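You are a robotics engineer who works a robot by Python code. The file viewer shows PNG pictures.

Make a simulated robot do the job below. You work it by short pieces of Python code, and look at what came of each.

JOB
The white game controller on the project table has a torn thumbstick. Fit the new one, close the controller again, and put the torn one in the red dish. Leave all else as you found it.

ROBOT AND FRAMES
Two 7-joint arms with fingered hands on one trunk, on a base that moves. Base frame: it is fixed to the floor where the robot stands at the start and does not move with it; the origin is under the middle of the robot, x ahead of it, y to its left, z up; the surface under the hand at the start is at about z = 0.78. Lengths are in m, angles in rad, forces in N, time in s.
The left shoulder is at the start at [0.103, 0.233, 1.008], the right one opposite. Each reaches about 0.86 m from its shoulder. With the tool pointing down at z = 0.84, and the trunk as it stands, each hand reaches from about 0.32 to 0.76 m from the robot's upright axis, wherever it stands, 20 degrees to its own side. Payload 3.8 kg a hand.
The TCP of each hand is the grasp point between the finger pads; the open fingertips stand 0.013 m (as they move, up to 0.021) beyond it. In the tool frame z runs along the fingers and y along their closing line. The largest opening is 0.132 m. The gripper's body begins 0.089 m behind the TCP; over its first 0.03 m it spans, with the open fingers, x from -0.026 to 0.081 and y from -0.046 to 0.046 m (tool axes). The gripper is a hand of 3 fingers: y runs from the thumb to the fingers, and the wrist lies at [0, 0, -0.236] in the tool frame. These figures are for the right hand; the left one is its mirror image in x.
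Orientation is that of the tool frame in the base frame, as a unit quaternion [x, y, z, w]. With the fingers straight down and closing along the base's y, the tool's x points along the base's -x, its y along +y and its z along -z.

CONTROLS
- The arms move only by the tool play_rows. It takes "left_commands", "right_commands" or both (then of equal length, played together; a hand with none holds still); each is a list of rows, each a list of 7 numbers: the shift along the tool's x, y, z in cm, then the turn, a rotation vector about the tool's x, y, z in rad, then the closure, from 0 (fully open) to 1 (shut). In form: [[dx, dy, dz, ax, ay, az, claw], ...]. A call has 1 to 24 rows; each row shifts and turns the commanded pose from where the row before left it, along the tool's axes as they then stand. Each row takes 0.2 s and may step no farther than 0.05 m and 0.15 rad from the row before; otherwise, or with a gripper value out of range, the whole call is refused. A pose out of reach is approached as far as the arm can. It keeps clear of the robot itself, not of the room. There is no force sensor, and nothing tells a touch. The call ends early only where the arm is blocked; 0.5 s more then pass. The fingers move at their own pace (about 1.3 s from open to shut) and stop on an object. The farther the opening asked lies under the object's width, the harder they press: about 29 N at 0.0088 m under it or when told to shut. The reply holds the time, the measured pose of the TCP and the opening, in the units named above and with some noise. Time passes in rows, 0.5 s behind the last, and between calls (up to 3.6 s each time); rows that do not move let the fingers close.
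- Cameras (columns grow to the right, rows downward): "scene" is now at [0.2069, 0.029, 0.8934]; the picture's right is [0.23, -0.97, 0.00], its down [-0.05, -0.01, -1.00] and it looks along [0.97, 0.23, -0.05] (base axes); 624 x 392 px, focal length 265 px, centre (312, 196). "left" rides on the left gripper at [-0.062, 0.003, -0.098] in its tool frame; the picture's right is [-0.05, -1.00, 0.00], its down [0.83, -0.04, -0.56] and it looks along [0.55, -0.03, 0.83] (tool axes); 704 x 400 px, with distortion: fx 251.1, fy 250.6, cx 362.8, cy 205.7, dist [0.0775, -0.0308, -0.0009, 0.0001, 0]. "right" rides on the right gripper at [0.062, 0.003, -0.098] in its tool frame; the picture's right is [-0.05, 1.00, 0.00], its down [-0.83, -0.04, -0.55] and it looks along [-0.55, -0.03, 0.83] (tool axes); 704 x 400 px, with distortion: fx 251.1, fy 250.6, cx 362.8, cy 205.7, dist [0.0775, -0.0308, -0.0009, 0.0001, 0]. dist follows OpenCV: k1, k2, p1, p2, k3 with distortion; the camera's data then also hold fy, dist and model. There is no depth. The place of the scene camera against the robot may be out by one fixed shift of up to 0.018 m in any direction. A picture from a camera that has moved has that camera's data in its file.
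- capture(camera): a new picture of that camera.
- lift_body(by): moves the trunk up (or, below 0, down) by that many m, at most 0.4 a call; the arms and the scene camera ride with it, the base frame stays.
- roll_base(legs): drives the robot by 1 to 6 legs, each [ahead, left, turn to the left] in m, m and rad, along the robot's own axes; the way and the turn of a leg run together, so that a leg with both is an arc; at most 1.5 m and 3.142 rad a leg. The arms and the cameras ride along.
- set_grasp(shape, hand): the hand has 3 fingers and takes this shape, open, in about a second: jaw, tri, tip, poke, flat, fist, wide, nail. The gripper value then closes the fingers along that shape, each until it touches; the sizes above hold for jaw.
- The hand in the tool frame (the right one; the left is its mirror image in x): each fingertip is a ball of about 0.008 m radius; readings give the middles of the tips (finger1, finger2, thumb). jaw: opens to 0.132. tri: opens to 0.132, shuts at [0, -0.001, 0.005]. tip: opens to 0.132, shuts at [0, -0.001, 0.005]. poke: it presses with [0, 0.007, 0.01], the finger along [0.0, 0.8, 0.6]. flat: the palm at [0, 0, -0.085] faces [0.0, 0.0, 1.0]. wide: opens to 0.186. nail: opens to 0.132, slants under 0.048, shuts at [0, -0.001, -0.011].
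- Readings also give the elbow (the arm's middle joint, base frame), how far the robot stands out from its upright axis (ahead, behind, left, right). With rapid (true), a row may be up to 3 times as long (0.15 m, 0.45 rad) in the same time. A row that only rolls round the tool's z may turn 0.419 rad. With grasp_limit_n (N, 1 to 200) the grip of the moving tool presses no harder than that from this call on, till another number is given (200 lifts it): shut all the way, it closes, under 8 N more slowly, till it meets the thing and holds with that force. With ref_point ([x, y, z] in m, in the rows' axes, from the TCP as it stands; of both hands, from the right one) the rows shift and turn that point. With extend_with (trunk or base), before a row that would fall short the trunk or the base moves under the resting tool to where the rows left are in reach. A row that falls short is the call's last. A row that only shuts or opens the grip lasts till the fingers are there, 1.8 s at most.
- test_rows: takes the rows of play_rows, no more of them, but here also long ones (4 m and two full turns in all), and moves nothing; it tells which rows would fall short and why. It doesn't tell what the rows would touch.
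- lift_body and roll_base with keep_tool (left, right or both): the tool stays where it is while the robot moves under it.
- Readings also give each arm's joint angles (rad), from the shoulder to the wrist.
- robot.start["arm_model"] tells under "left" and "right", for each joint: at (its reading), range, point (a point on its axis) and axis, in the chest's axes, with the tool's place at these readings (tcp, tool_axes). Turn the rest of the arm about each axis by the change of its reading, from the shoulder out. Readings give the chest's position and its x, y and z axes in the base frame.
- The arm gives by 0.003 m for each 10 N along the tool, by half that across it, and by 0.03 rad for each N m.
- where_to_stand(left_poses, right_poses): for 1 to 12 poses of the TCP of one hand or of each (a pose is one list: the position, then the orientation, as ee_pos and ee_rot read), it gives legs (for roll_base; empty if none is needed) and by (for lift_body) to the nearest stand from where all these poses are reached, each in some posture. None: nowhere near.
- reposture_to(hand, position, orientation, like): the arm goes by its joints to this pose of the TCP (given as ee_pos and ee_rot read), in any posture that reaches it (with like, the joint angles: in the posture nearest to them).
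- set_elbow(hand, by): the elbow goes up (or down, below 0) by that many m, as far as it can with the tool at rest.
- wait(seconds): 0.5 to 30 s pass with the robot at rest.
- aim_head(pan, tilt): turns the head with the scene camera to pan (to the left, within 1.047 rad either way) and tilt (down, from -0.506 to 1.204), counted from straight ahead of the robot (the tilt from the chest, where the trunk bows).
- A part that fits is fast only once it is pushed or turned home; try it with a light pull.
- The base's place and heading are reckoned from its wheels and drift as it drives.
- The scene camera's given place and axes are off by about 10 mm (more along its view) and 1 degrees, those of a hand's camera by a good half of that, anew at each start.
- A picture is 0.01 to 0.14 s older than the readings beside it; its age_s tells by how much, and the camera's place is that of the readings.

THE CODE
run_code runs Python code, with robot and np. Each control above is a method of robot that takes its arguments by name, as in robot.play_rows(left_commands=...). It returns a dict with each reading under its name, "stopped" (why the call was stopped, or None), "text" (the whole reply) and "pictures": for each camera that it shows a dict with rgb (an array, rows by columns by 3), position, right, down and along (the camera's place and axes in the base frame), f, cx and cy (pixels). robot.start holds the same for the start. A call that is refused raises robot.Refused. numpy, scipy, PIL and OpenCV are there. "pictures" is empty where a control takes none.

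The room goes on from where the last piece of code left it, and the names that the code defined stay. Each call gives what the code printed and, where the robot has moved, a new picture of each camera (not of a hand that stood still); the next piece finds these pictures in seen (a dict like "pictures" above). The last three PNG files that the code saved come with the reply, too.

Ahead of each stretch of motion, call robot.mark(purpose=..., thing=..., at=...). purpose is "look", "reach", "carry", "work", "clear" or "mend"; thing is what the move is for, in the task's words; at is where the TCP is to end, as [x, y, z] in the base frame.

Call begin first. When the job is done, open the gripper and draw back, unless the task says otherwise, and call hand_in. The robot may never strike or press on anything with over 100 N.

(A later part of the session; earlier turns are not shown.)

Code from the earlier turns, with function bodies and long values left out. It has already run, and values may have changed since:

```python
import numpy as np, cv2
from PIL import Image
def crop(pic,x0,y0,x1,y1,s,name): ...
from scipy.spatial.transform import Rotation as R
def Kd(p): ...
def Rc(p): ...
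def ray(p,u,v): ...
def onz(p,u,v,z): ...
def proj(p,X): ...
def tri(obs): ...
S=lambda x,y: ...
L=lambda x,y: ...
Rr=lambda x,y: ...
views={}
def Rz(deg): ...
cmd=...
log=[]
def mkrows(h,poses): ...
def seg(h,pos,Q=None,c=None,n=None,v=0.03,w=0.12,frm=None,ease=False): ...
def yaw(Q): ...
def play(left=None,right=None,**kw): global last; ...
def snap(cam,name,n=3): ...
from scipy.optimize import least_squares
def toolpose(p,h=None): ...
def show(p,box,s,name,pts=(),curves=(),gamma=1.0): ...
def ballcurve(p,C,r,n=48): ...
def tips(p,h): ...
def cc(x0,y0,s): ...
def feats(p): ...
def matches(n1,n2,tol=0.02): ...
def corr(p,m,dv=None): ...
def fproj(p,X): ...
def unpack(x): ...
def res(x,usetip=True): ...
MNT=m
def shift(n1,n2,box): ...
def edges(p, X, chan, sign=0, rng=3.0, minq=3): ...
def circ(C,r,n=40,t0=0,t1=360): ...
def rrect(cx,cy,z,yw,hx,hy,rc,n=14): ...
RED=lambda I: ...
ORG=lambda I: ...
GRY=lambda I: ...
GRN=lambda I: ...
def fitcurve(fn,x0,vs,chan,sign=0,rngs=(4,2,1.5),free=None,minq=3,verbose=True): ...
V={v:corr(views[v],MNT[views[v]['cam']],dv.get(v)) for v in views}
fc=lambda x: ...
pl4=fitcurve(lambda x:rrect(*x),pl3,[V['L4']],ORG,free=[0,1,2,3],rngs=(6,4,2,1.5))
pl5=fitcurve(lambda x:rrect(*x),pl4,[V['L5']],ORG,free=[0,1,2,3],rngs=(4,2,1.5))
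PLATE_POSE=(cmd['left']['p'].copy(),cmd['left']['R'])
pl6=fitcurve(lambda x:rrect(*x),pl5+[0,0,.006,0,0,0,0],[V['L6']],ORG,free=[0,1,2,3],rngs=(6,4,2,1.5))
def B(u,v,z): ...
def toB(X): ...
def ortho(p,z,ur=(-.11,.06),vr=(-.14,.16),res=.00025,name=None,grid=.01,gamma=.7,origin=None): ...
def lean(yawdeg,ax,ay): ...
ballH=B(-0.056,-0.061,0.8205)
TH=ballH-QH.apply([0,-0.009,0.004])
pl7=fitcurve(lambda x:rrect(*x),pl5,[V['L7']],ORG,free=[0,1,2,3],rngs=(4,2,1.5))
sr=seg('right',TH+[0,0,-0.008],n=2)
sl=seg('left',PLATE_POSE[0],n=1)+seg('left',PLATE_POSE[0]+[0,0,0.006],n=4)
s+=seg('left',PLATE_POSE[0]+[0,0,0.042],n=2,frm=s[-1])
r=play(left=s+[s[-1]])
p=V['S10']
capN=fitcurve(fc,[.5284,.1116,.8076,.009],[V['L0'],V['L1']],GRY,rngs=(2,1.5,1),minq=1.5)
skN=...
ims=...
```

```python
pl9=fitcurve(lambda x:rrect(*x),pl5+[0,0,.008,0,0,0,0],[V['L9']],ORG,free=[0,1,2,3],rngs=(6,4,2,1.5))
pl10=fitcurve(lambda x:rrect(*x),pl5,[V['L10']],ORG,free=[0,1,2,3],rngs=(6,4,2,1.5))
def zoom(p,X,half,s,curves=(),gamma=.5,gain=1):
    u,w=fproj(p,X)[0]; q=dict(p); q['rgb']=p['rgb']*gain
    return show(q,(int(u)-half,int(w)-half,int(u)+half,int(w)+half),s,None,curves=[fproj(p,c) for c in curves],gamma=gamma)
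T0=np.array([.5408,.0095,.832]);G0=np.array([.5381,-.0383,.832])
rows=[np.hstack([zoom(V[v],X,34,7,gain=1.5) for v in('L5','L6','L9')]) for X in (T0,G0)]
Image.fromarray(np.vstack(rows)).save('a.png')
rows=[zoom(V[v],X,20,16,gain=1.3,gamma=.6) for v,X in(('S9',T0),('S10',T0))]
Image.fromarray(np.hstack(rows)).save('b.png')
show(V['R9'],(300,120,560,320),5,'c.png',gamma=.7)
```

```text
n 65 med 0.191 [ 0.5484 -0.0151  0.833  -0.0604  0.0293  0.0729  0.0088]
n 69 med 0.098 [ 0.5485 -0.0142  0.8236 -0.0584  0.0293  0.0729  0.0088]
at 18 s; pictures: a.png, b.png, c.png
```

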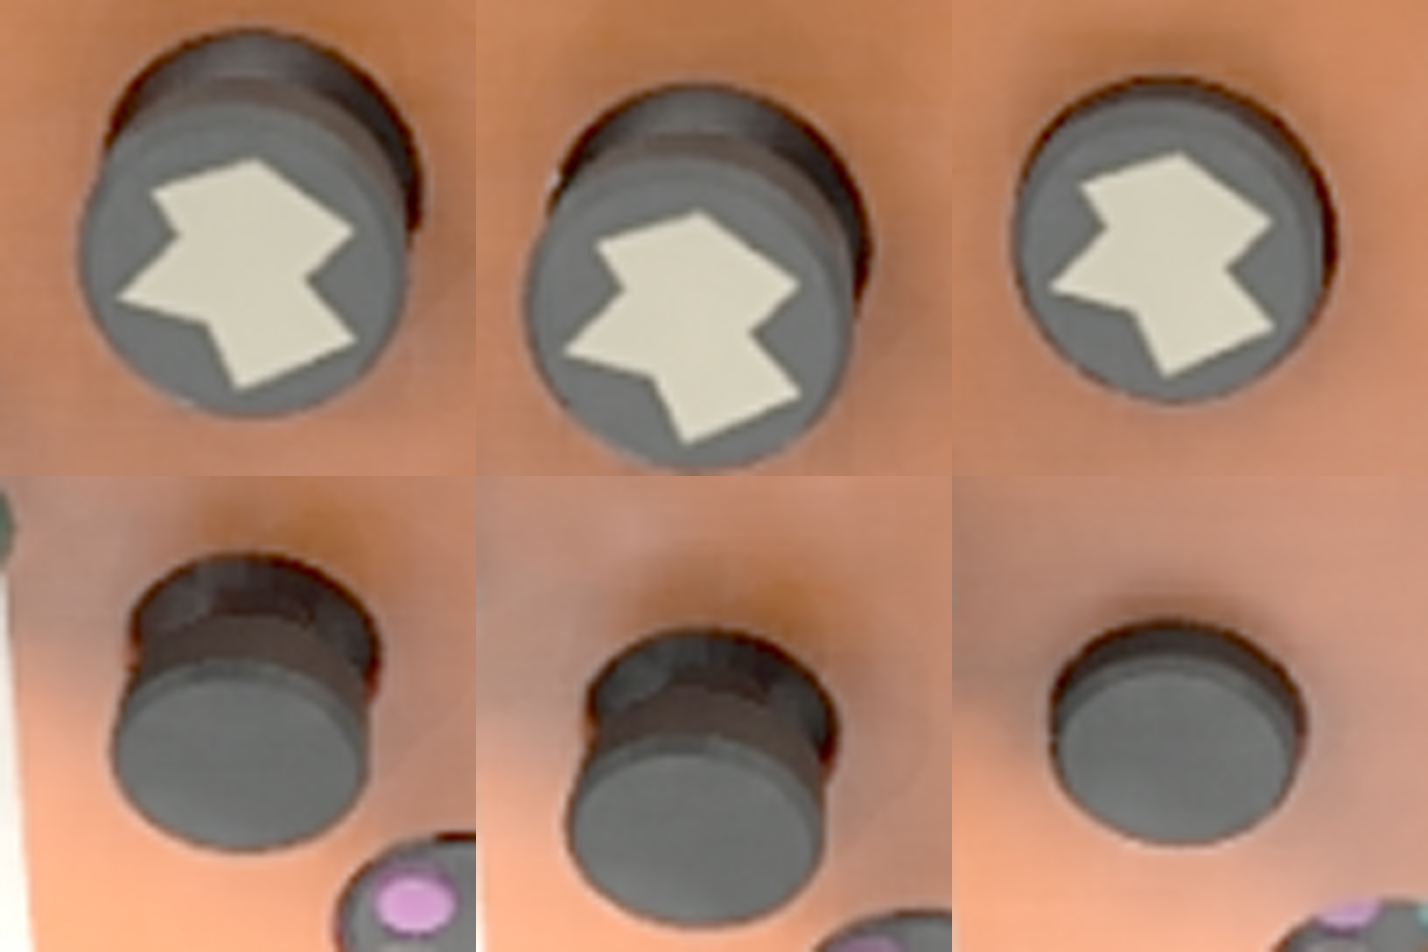

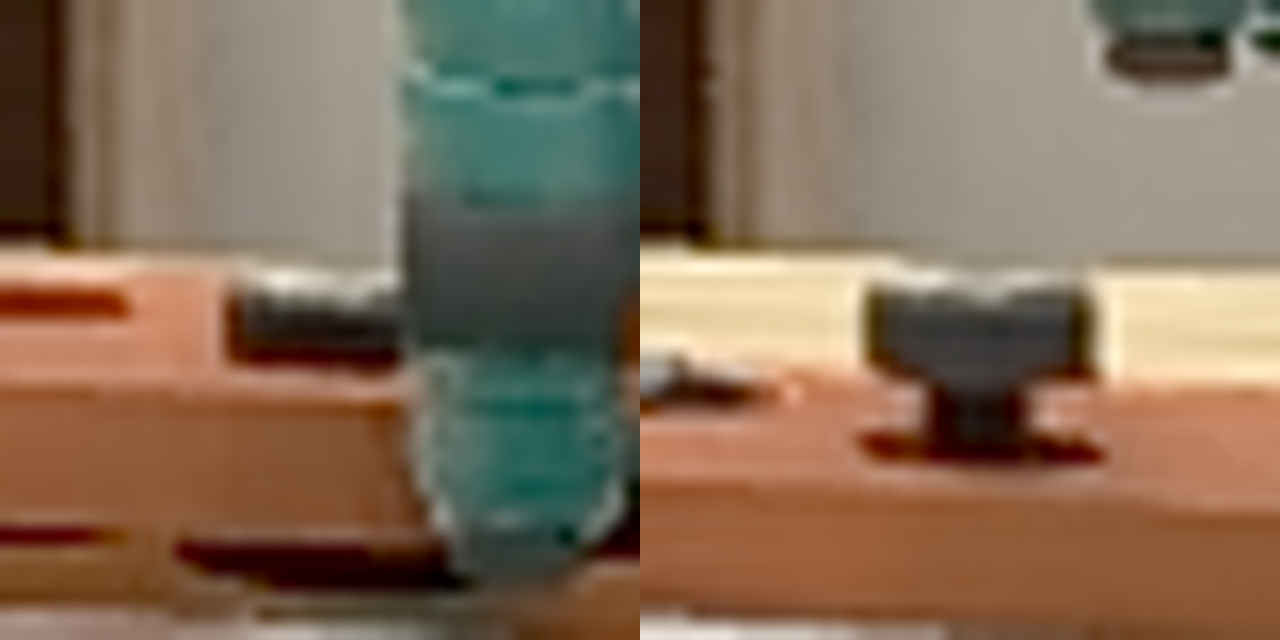

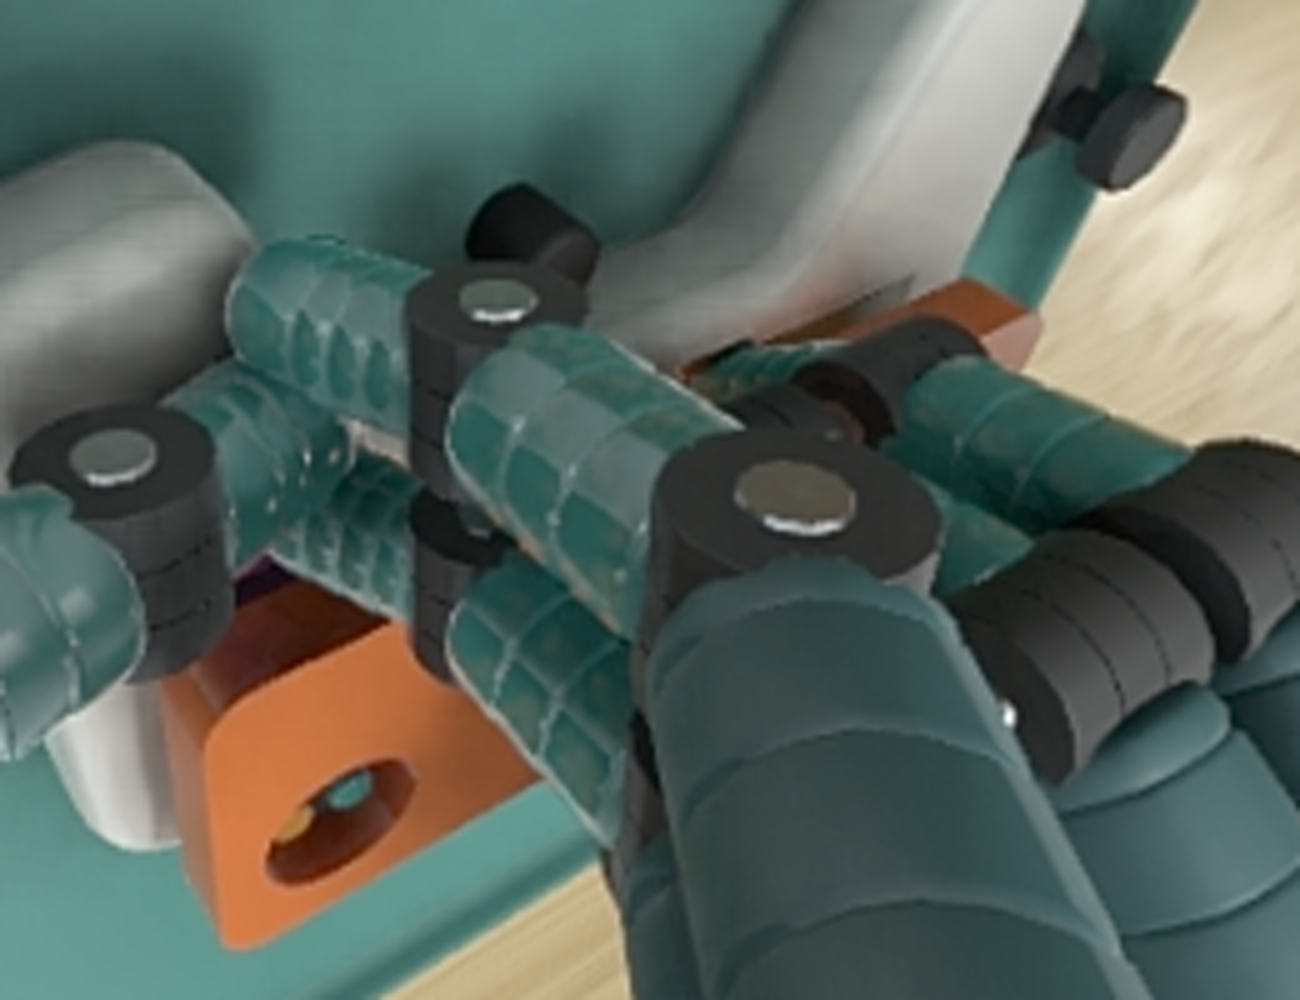

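```python
def arc(t0,t1,n=30): return lambda x:circ(x[:3],x[3],n,t0,t1)
res_={}
ims=[]
for v,plv,dz in (('L4',pl4,0),('L5',pl5,0),('L6',pl6,0),('L9',pl9,-.0085),('L10',pl10,0)):
    row=[]
    for nm,X in (('torn',T0),('good',G0)):
        if v=='L10' and nm=='good': row.append(row[0]*0); continue
        p=V[v]
        h=fitcurve(arc(-10,150),[X[0]-.001,X[1],plv[2],.0105],[p],ORG,free=[0,1,3],rngs=(4,3,2,1.5),verbose=False)
        zc=plv[2]+.0112+dz
        cp=fitcurve(arc(190,350),[X[0]-.001,X[1],zc,.0095],[p],ORG,free=[0,1,3],rngs=(4,3,2,1.5),verbose=False)
        print(v,nm,'hole',h,'cap',cp,'off',(cp-h)[:2])
        row.append(zoom(p,[X[0],X[1],plv[2]+.004],34,4,[fc(h),fc(cp)],gain=1.3))
    ims.append(np.vstack(row))
Image.fromarray(np.hstack(ims)).save('a.png')
for r_ in log: print(r_['time'],r_['left_ee_pos'],r_['left_joint angles'],r_['chest position'])
```

```text
L4 torn hole [0.5413 0.0099 0.8224 0.0102] cap [0.5412 0.0096 0.8336 0.0095] off [-0.0001 -0.0003]
L4 good hole [ 0.5382 -0.0383  0.8224  0.0101] cap [ 0.5382 -0.039   0.8336  0.0095] off [-0.0001 -0.0007]
L5 torn hole [0.5412 0.0097 0.824  0.0102] cap [0.5411 0.0093 0.8352 0.0095] off [-0.0001 -0.0003]
L5 good hole [ 0.538  -0.0386  0.824   0.0101] cap [ 0.538  -0.0393  0.8352  0.0095] off [-0.     -0.0007]
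L6 torn hole [0.5403 0.0096 0.8327 0.0102] cap [0.5401 0.0093 0.8439 0.0095] off [-0.0002 -0.0003]
L6 good hole [ 0.5372 -0.0385  0.8327  0.01  ] cap [ 0.5371 -0.0394  0.8439  0.0095] off [-0.0001 -0.0009]
L9 torn hole [0.5397 0.0101 0.833  0.0102] cap [0.5395 0.01   0.8357 0.0097] off [-0.0002 -0.0001]
L9 good hole [ 0.5367 -0.038   0.833   0.01  ] cap [ 0.5366 -0.0392  0.8357  0.0095] off [-0.0001 -0.0012]
L10 torn hole [0.5398 0.0109 0.8236 0.0102] cap [0.5394 0.0106 0.8348 0.0095] off [-0.0004 -0.0002]
1.9 [0.5541, 0.1303, 0.9539] [2.367, 1.03, -1.312, 1.48, -1.262, 1.792, 0.197] [0.0558, 0.0, 1.0011]
3.7 [0.553, 0.0012, 0.899] [2.377, 0.702, -1.403, 1.339, -1.288, 1.653, 1.101] [0.0558, 0.0003, 1.0012]
5.0 [0.5489, -0.0158, 0.851] [2.297, 0.654, -1.436, 1.37, -1.346, 1.562, 1.15] [0.0539, -0.0011, 1.007]
6.1 [0.5492, -0.015, 0.8253] [2.258, 0.653, -1.452, 1.389, -1.375, 1.524, 1.159] [0.0539, -0.0011, 1.007]
7.6 [0.5492, -0.0151, 0.8253] [2.258, 0.653, -1.452, 1.388, -1.375, 1.524, 1.159] [0.0539, -0.0011, 1.007]
8.9 [0.5498, -0.0144, 0.8335] [2.269, 0.654, -1.445, 1.384, -1.368, 1.534, 1.157] [0.054, -0.0011, 1.007]
11.4 [0.551, -0.0154, 0.8262] [2.264, 0.653, -1.449, 1.384, -1.372, 1.531, 1.157] [0.0551, 0.0002, 1.0046]
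15.0 [0.551, -0.0152, 0.8261] [2.262, 0.653, -1.449, 1.384, -1.372, 1.531, 1.157] [0.0548, 0.0002, 1.0046]
16.5 [0.551, -0.015, 0.834] [2.272, 0.656, -1.443, 1.386, -1.368, 1.538, 1.157] [0.0542, -0.0002, 1.0049]
18.4 [0.5482, -0.0148, 0.8681] [2.321, 0.661, -1.415, 1.358, -1.33, 1.597, 1.145] [0.0543, -0.0001, 1.0048]
at 18 s; pictures: a.png
```

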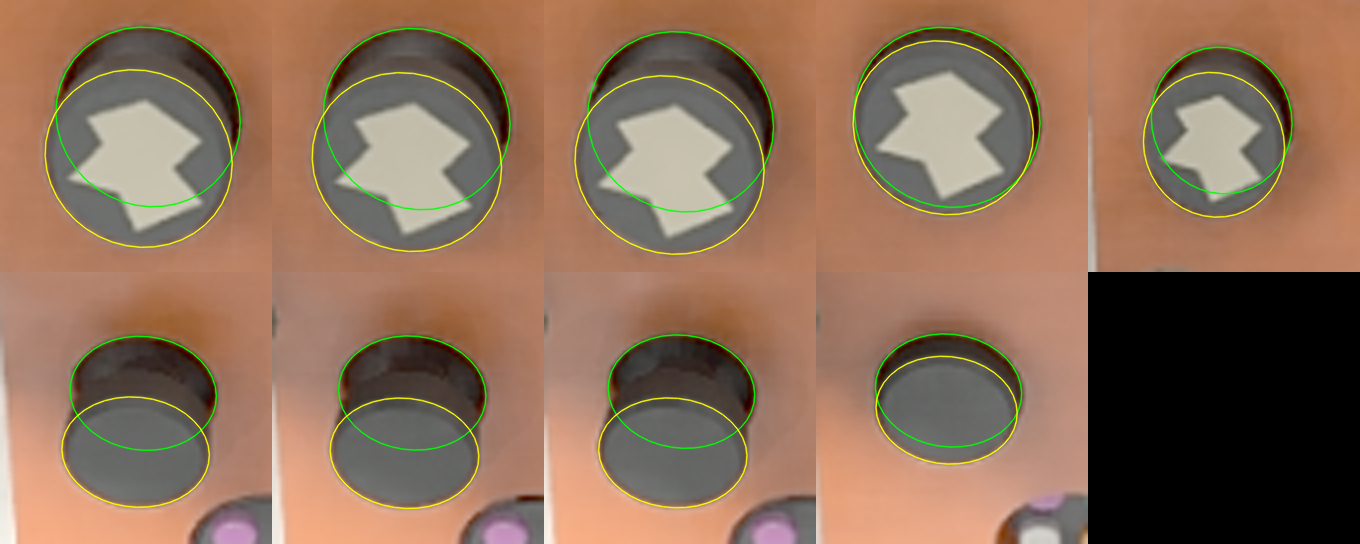

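```python
ML=np.array([-0.062,0.003,-0.0975])
MR_=np.array([[-0.0526,-0.9986,0.0003],[0.8301,-0.0438,-0.5559],[0.555,-0.0291,0.8312]]).T
for v in ('L2','L3','L4','L5','L6','L7','L8','L9','L10'):
    p=views[v]; t,Q=toolpose(p); Qc=R.from_matrix(Rc(p)@MR_.T)
    print(v,'cam',p['position'],'tcp from cam',p['position']-Qc.apply(ML),'read',t,yaw(Qc).round(2),yaw(Q).round(2),p['age_s'])
print(shift('L5','L7',(240,305,300,330)),shift('L7','L8',(240,305,300,330)),shift('L6','L9',(420,290,480,330)))
print('body S5->S7 (rel. to tray)',shift('S5','S7',(325,250,360,275)),shift('S5','S7',(260,255,290,290)),'S7->S10',shift('S7','S10',(325,252,360,275)),shift('S7','S10',(260,255,290,290)))
```

```text
L2 cam [0.5539 0.0629 0.9966] tcp from cam [0.5527 0.0013 0.8988] read [0.553  0.0012 0.899 ] [ 0.09 -0.24 86.27] [ 0.09 -0.24 86.27] 0.116
L3 cam [0.5493 0.0458 0.9489] tcp from cam [ 0.5483 -0.016   0.8512] read [ 0.5489 -0.0158  0.851 ] [ 0.09 -0.18 86.47] [-0.16 -0.17 86.6 ] 0.119
L4 cam [0.5504 0.0473 0.9225] tcp from cam [ 0.5498 -0.0143  0.8247] read [ 0.5492 -0.015   0.8253] [-0.11 -0.27 86.48] [-0.16 -0.17 86.6 ] 0.138
L5 cam [0.5506 0.0473 0.9225] tcp from cam [ 0.5499 -0.0144  0.8248] read [ 0.5492 -0.0151  0.8253] [-0.05 -0.23 86.47] [ 0.   -0.16 86.6 ] 0.108
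L6 cam [0.5501 0.0473 0.9309] tcp from cam [ 0.5494 -0.0147  0.8333] read [ 0.5498 -0.0144  0.8335] [-0.03 -0.06 86.55] [-0.08 -0.08 86.6 ] 0.111
L7 cam [0.5502 0.0469 0.9238] tcp from cam [ 0.5493 -0.015   0.8262] read [ 0.551  -0.0154  0.8262] [ 0.15 -0.08 86.59] [ 0.32  0.01 86.68] 0.109
L8 cam [0.5501 0.047  0.9237] tcp from cam [ 0.5492 -0.0149  0.8261] read [ 0.551  -0.0152  0.8261] [ 0.15 -0.08 86.61] [ 0.32  0.01 86.68] 0.115
L9 cam [0.5495 0.0479 0.9313] tcp from cam [ 0.549  -0.0141  0.8338] read [ 0.551 -0.015  0.834] [-0.13 -0.04 86.6 ] [-0.08 -0.08 86.68] 0.118
L10 cam [0.5485 0.0481 0.9651] tcp from cam [ 0.5479 -0.0138  0.8675] read [ 0.5482 -0.0148  0.8681] [-0.04 -0.11 86.62] [ 0.   -0.16 86.68] 0.115
(array([18.94, -0.78]), 0.865) (array([14.85,  0.74]), 0.848) (array([ 0.27, -1.46]), 0.925)
body S5->S7 (rel. to tray) (array([ 0.37, -2.12]), 0.99) (array([ 0.22, -1.99]), 0.99) S7->S10 (array([0.21, 0.29]), 0.988) (array([0.05, 0.16]), 0.991)
at 18 s; pictures: none, as the robot has not moved
```

```python
def tcp(p):
    M=MR_ if p['cam']=='left' else MRR
    Qc=R.from_matrix(Rc(p)@M.T); return p['position']-Qc.apply(ML if p['cam']=='left' else MLR),Qc
MLR=np.array([0.062,0.003,-0.0975]); MRR=np.diag([-1,1,1])@MR_@np.diag([-1,1,1])
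def look(*names,n=6):
    for nm in names:
        c={'L':'left','R':'right','S':'scene'}[nm[0]]; snap(c,nm,n); V[nm]=corr(views[nm],MNT[c])
        if c!='scene': t,Q=tcp(views[nm]); print(nm,'tcp',t,yaw(Q).round(2))
robot.mark(purpose='mend',thing="the controller's faceplate",at=[0.5493,-0.015,0.8235])
s=seg('left',cmd['left']['p'],None,0.45,n=1)
s+=seg('left',[0.5502,-0.0155,0.8243],n=6,frm=s[-1],ease=True)
r=play(left=s+[s[-1]],grasp_limit_n=26)
look('L11','S11')
pl11=fitcurve(lambda x:rrect(*x),pl5,[V['L11']],ORG,free=[0,1,2,3],rngs=(6,4,2,1.5))
show(V['L11'],(200,0,530,300),4,'a.png',gamma=.7)
show(V['S11'],(310,190,480,290),8,'b.png',gamma=.7)
```

```text
left t 20.8 cmd [ 0.5502 -0.0155  0.8243] meas [ 0.5494 -0.0148  0.8231] rpy [ 0.   -0.16 86.68] open 0.0728 stopped None
L11 tcp [ 0.5483 -0.0131  0.8244] [ 0.02 -0.23 86.61]
n 62 med 0.105 [ 0.5486 -0.0131  0.8245 -0.0584  0.0293  0.0729  0.0088]
at 21 s; pictures: scene, left, a.png, b.png
```

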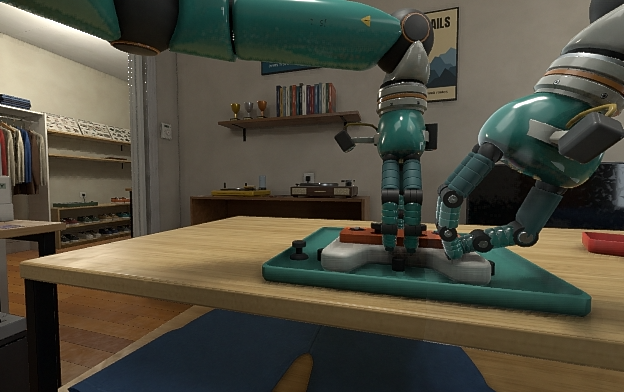

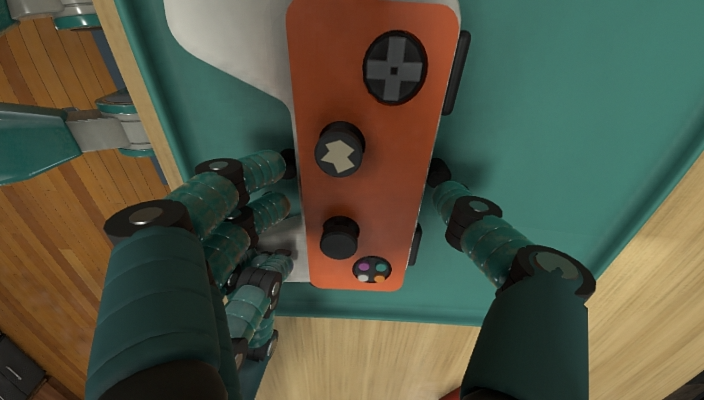

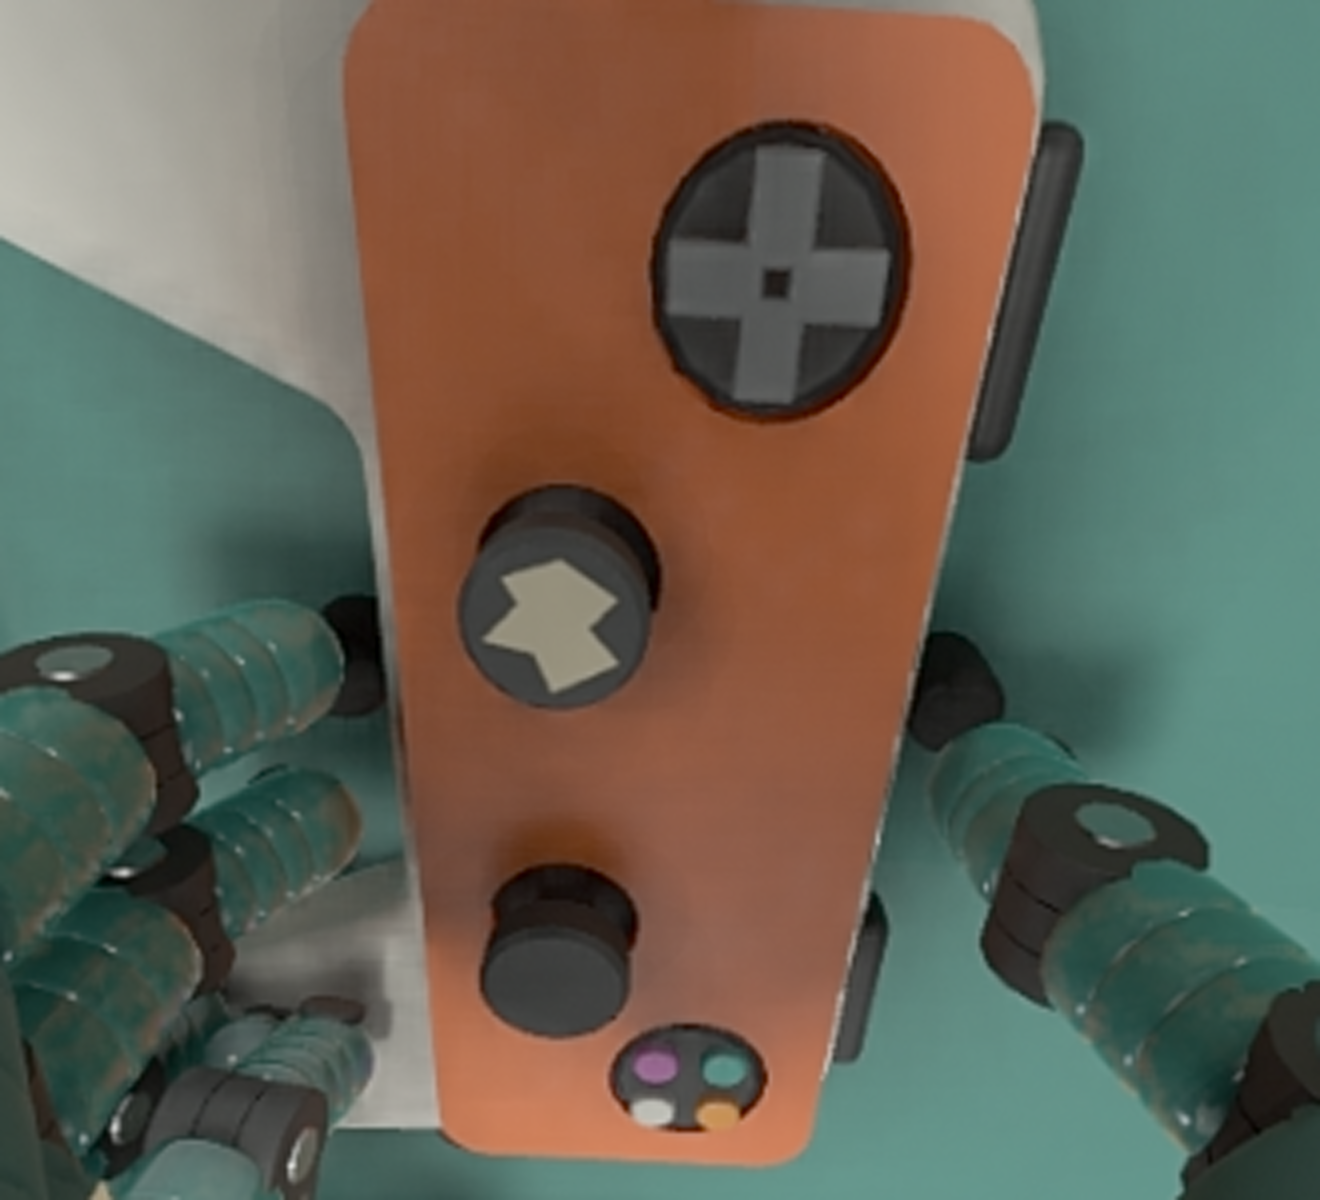

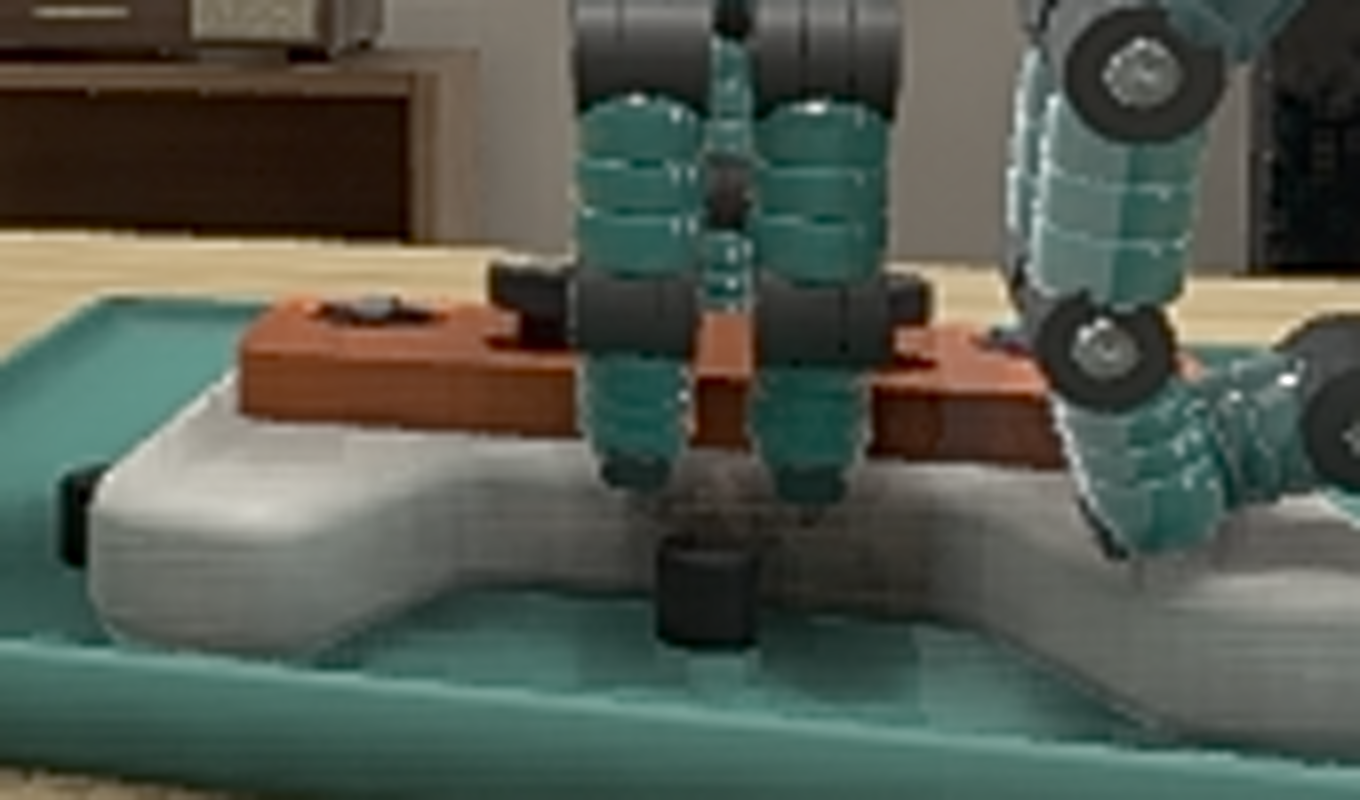

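```python
s=seg('left',[0.5508,-0.0155,0.8236],n=1)
s+=seg('left',s[-1][0],None,1.0,n=1,frm=s[-1])
r=play(left=s+[s[-1]]); print(r['left_fingertips'])
look('L12','S12')
pl12=fitcurve(lambda x:rrect(*x),pl11,[V['L12']],ORG,free=[0,1,2,3],rngs=(4,2,1.5)); print('in hand',pl12[:3]-tcp(views['L12'])[0])
for v,q in (('L5',pl5),('L6',pl6),('L7',pl7),('L9',pl9),('L11',pl11)): print(v,q[:3]-tcp(views[v])[0],q[3]-np.radians(yaw(tcp(views[v])[1])[2]-90))
show(V['L12'],(200,0,530,300),4,'a.png',gamma=.7)
show(V['S12'],(310,190,480,290),8,'b.png',gamma=.7)
```

```text
left t 22.5 cmd [ 0.5508 -0.0155  0.8236] meas [ 0.5495 -0.0139  0.8241] rpy [ 0.17 -0.16 86.6 ] open 0.0524 stopped None
[[-0.0129, 0.0353, 0.0048], [0.0127, 0.0348, 0.0054], [-0.0006, -0.0342, 0.0045]]
L12 tcp [ 0.5494 -0.0138  0.8246] [ 0.23 -0.1  86.58]
n 60 med 0.1 [ 0.5484 -0.014   0.8254 -0.0557  0.0293  0.0729  0.0088]
in hand [-0.0011 -0.0003  0.0008]
L5 [-0.0001 -0.001  -0.0008] -0.0022462908755810154
L6 [-0.0005 -0.001  -0.0006] -0.0009816208766147486
L7 [-0.0006 -0.001  -0.0012] -0.0007740826211722479
L9 [-0.0006 -0.0009 -0.0008] -0.000999007872463084
L11 [ 0.0003 -0.0001  0.0002] 0.0008406851382094654
at 22 s; pictures: scene, left, a.png, b.png
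```

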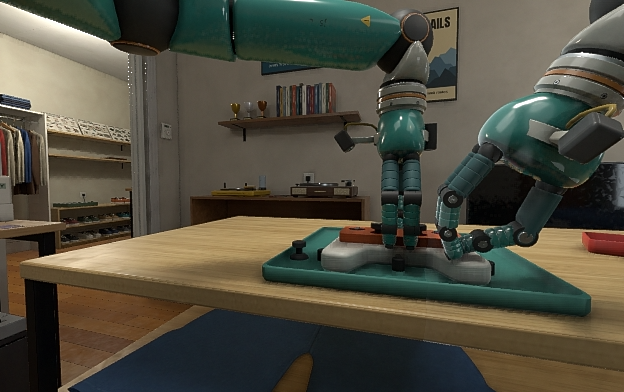

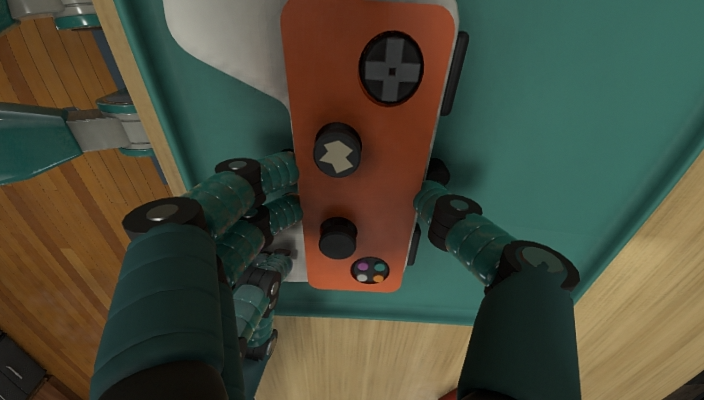

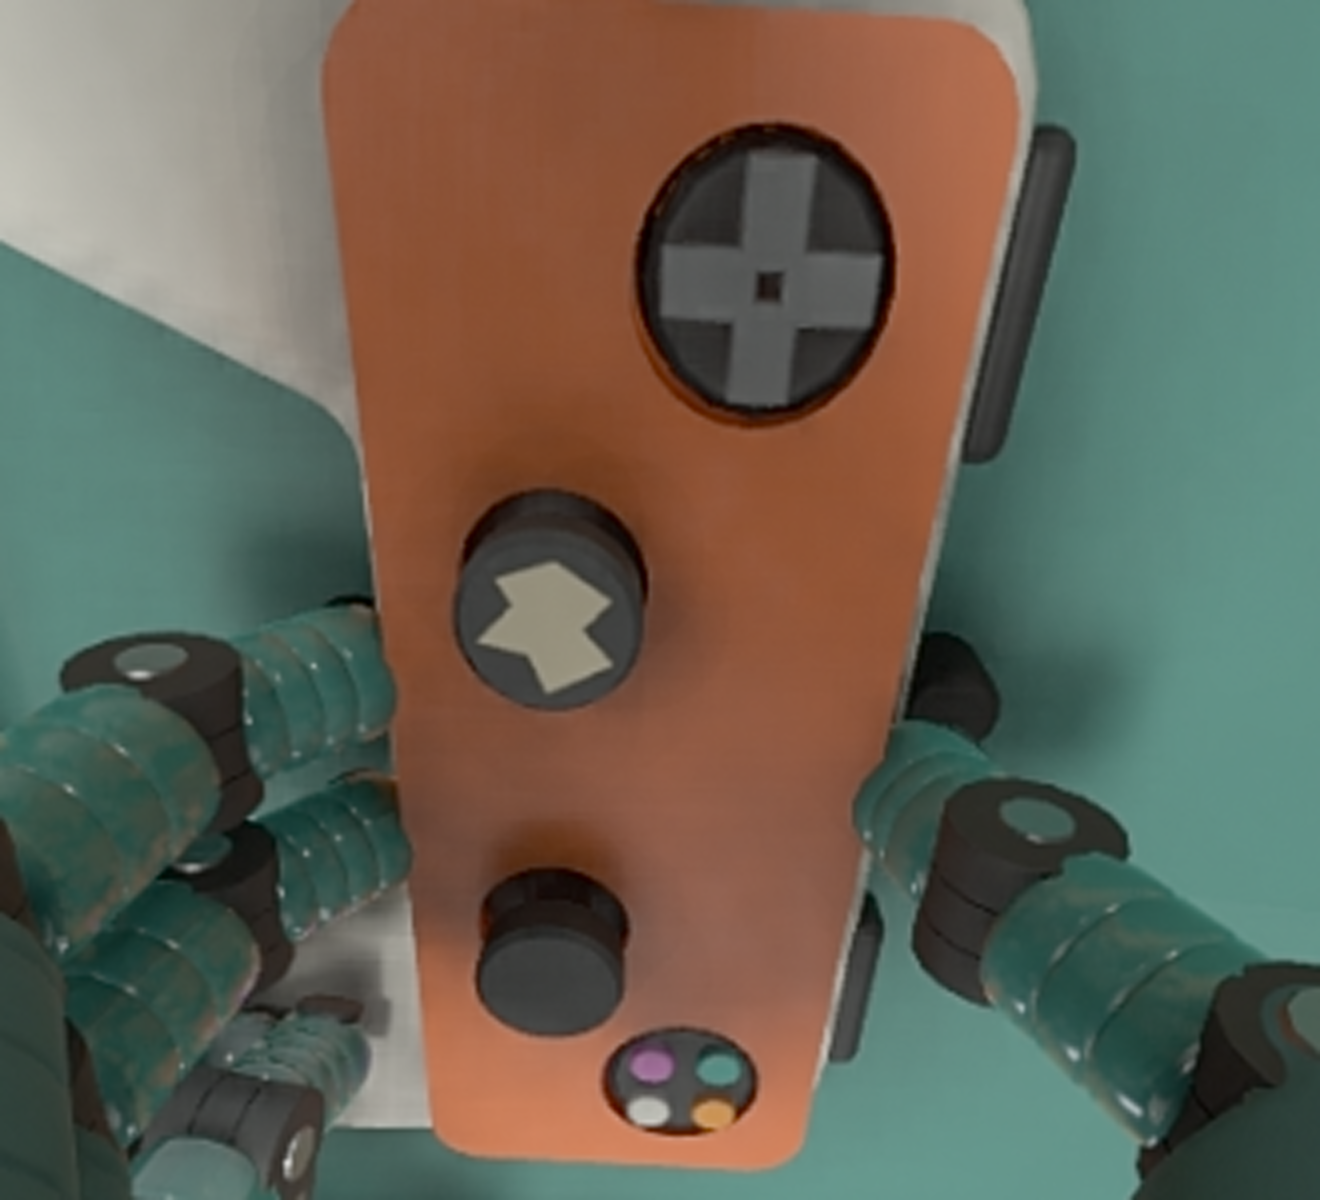

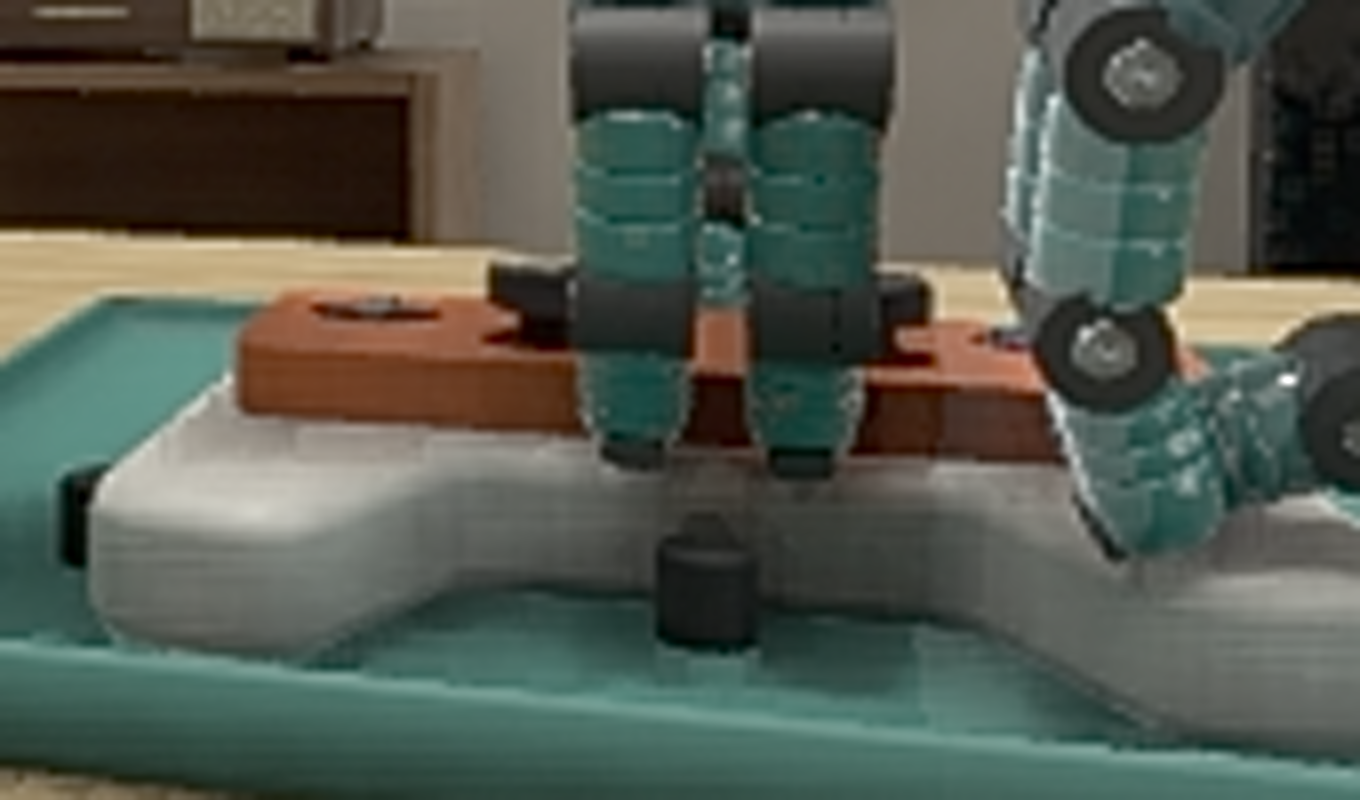

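```python
def multifit(curves,x0,p,free=None,rngs=(3,2,1.5),prior=None):
    # curves: list of (fn(x)->3D, chan, sign)
    x=np.array(x0,float); free=list(range(len(x))) if free is None else free
    ps=p if isinstance(p,list) else [p]
    for rg in rngs:
        E=[(q,fn,edges(q,fn(x),ch,sg,rg,2.5)) for q in ps for fn,ch,sg in curves]
        E=[(q,fn,np.array([e[0] for e in es]),np.array([e[1] for e in es]),np.array([e[2] for e in es])) for q,fn,es in E if es]
        def f(y):
            z=x.copy(); z[free]=y
            o=[np.sum((fproj(q,fn(z)[i])-uv)*n,1) for q,fn,i,uv,n in E]
            if prior: o.append(prior(z))
            return np.concatenate(o)
        s=least_squares(f,x[free],loss='cauchy',f_scale=.25,x_scale=.001); x[free]=s.x
    return x,np.median(np.abs(s.fun)),len(s.fun)
def rig(x,Pts): return x[:3]+R.from_rotvec([x[3],x[4],0]).apply(R.from_rotvec([0,0,x[5]]).apply(Pts))
# plate model in its own frame, learnt from the seated views
def platecurves(g):
    return [rrect(0,0,0,0,g[0],g[1],g[2],24),circ([g[3],g[4],0],g[5]),circ([g[3],-g[4],0],g[5]),circ([g[6],g[7],0],g[8],24,0,150),circ([g[6],-g[7],0],g[8],24,10,160)]
x0=np.r_[pl5[:3],0,0,pl5[3],.0293,.0729,.0088,.009,.053,.012,-.010,.024,.0102]
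xs,md,n=multifit([(lambda x,i=i:rig(x,platecurves(x[6:])[i]),ORG,0) for i in range(5)],x0,V['L5'],free=[0,1,3,4,5]+list(range(6,15)))
print(xs,md,n); G=xs[6:]; PC=platecurves(G); PL5=xs[:6]
def fitplate(p,x0,rngs=(5,3,2,1.5),use=range(5)): return multifit([(lambda x,i=i:rig(x,PC[i]),ORG,0) for i in use],x0,p,rngs=rngs)
HT=np.array([[G[6],G[7],0],[G[6],-G[7],0]])
CC=lambda r,h:[circ(HT[0]+[0,0,h],r,30,165,355),circ(HT[1]+[0,0,h],r,30,170,350)]
xc,md,n=multifit([(lambda x,i=i:rig(x,CC(x[6],x[7])[i]),ORG,0) for i in range(2)],np.r_[PL5,.0095,.012],V['L5'],free=[6,7]); print(xc,md,n)
CAPS=CC(xc[6],0); CAPH=xc[7]
def fitcaps(p,x0): return multifit([(lambda x,i=i:rig(x,CAPS[i]),ORG,0) for i in range(2)],x0,p,free=[0,1,2,5],rngs=(4,3,2,1.5))
def gap(v,dz):
    p=V[v]; a,m1,n1=fitplate(p,PL5+[-.001,.001,dz,0,0,0]); b,m2,n2=fitcaps(p,PL5+[-.001,.001,CAPH,0,0,0])
    d=rig(b,HT)-rig(a,HT); print(v,'plate in hand',(a[:3]-tcp(views[v])[0])*1e3,'tilt',np.degrees(a[3:]).round(2),'| cap-hole mm',(d*1e3).round(2).tolist(),round(m1,2),round(m2,2)); return a,b
for v,dz in (('L4',-.0015),('L5',0),('L7',.001),('L9',.009),('L11',0),('L12',.001)): gap(v,dz)
```

```text
[ 0.5497 -0.0152  0.824  -0.0015 -0.0028 -0.064   0.0293  0.0727  0.0083
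  0.0091  0.0536  0.0119 -0.0101  0.0243  0.0102] 0.10221205593917225 226
[ 0.5497 -0.0152  0.824  -0.0015 -0.0028 -0.064   0.0095  0.0117] 0.09977104513956442 60
L4 plate in hand [ 0.1067 -0.7125 -2.3427] tilt [-0.08 -0.22 -3.65] | cap-hole mm [[-0.08, -0.17, 11.46], [-0.03, -0.17, 11.47]] 0.1 0.09
L5 plate in hand [-0.1598 -0.8302 -0.7735] tilt [-0.08 -0.14 -3.67] | cap-hole mm [[-0.07, -0.24, 11.41], [-0.02, -0.24, 11.41]] 0.1 0.01
L7 plate in hand [-0.7042 -0.799  -1.3141] tilt [-0.25 -0.32 -3.45] | cap-hole mm [[-0.09, -0.08, 11.65], [-0.04, -0.09, 11.52]] 0.1 0.08
L9 plate in hand [-0.7249 -0.7815 -0.8894] tilt [-0.15 -0.72 -3.48] | cap-hole mm [[-0.08, 0.41, 3.94], [0.1, 0.4, 3.91]] 0.1 0.09
L11 plate in hand [ 0.2905 -0.1736  0.0355] tilt [-0.07  0.02 -3.38] | cap-hole mm [[-0.39, -0.06, 11.71], [-0.17, -0.07, 11.72]] 0.1 0.09
L12 plate in hand [-1.1099 -0.4193  0.6585] tilt [-0.07 -0.18 -3.21] | cap-hole mm [[0.54, -0.02, 10.83], [0.56, -0.02, 10.85]] 0.1 0.08
at 22 s; pictures: none, as the robot has not moved
```

```python
robot.mark(purpose='work',thing="the controller's faceplate",at=[0.5494,-0.0145,0.865])
def step(h,d,n=2,hold=1,Q=None,c=None,**kw):
    s=seg(h,cmd[h]['p']+np.array(d)/1000,Q,c,n=n); return play(**{h:s+[s[-1]]*hold},**kw)
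r=step('left',[0.4,0.2,3.5],n=2)
look('L13'); a,b=gap('L13',.005)
show(V['L13'],(260,90,460,300),5,'a.png',gamma=.7)
```

```text
left t 23.2 cmd [ 0.5512 -0.0153  0.8271] meas [ 0.5496 -0.0137  0.8245] rpy [ 0.25 -0.24 86.6 ] open 0.0524 stopped None
L13 tcp [ 0.5496 -0.0136  0.8249] [ 0.25 -0.18 86.58]
L13 plate in hand [-1.1234 -0.4391  0.6138] tilt [-0.07 -0.19 -3.2 ] | cap-hole mm [[0.54, -0.03, 10.7], [0.56, -0.03, 10.71]] 0.1 0.01
at 23 s; pictures: scene, a.png
```

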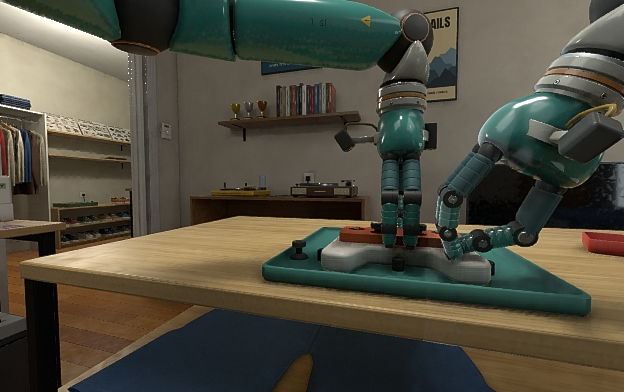

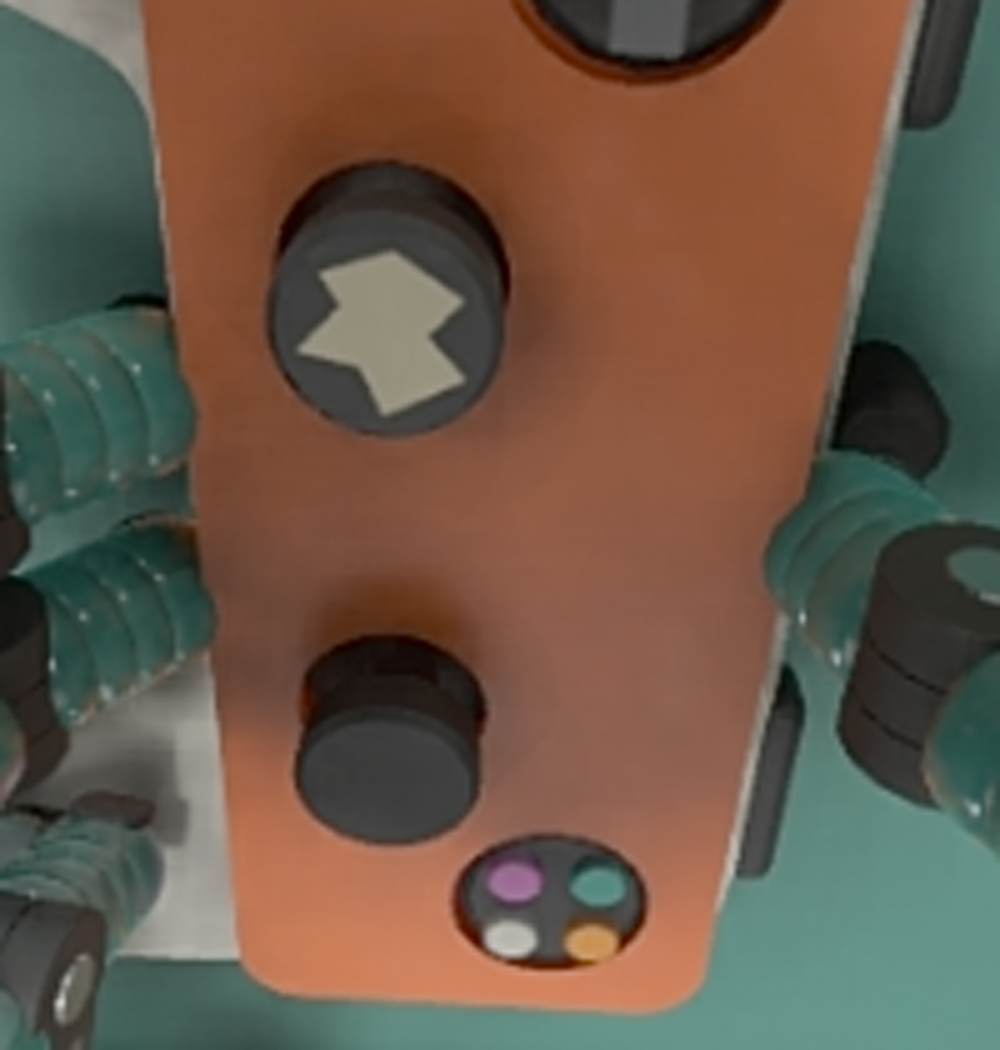

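```python
r=step('left',[0,0,2.0],n=2,hold=2)
look('L14','S14'); a,b=gap('L14',.005)
print(r['right_ee_pos'],r['left_fingertips'])
show(V['L14'],(260,90,460,300),5,'a.png',gamma=.7)
show(V['S14'],(310,190,480,290),8,'b.png',gamma=.7)
```

```text
left t 24.1 cmd [ 0.5512 -0.0153  0.8291] meas [ 0.5507 -0.015   0.8309] rpy [ 0.   -0.16 86.6 ] open 0.0524 stopped None
L14 tcp [ 0.5504 -0.0134  0.8291] [-0.06 -0.16 86.6 ]
L14 plate in hand [-1.1827 -0.4183  0.8164] tilt [-0.26 -0.51 -3.25] | cap-hole mm [[-0.23, -0.31, 5.96], [-0.15, -0.31, 5.83]] 0.1 0.05
[0.4899, -0.0667, 0.8248] [[-0.0129, 0.0353, 0.0048], [0.0127, 0.0348, 0.0054], [-0.0006, -0.0342, 0.0045]]
at 24 s; pictures: scene, left, a.png, b.png
```

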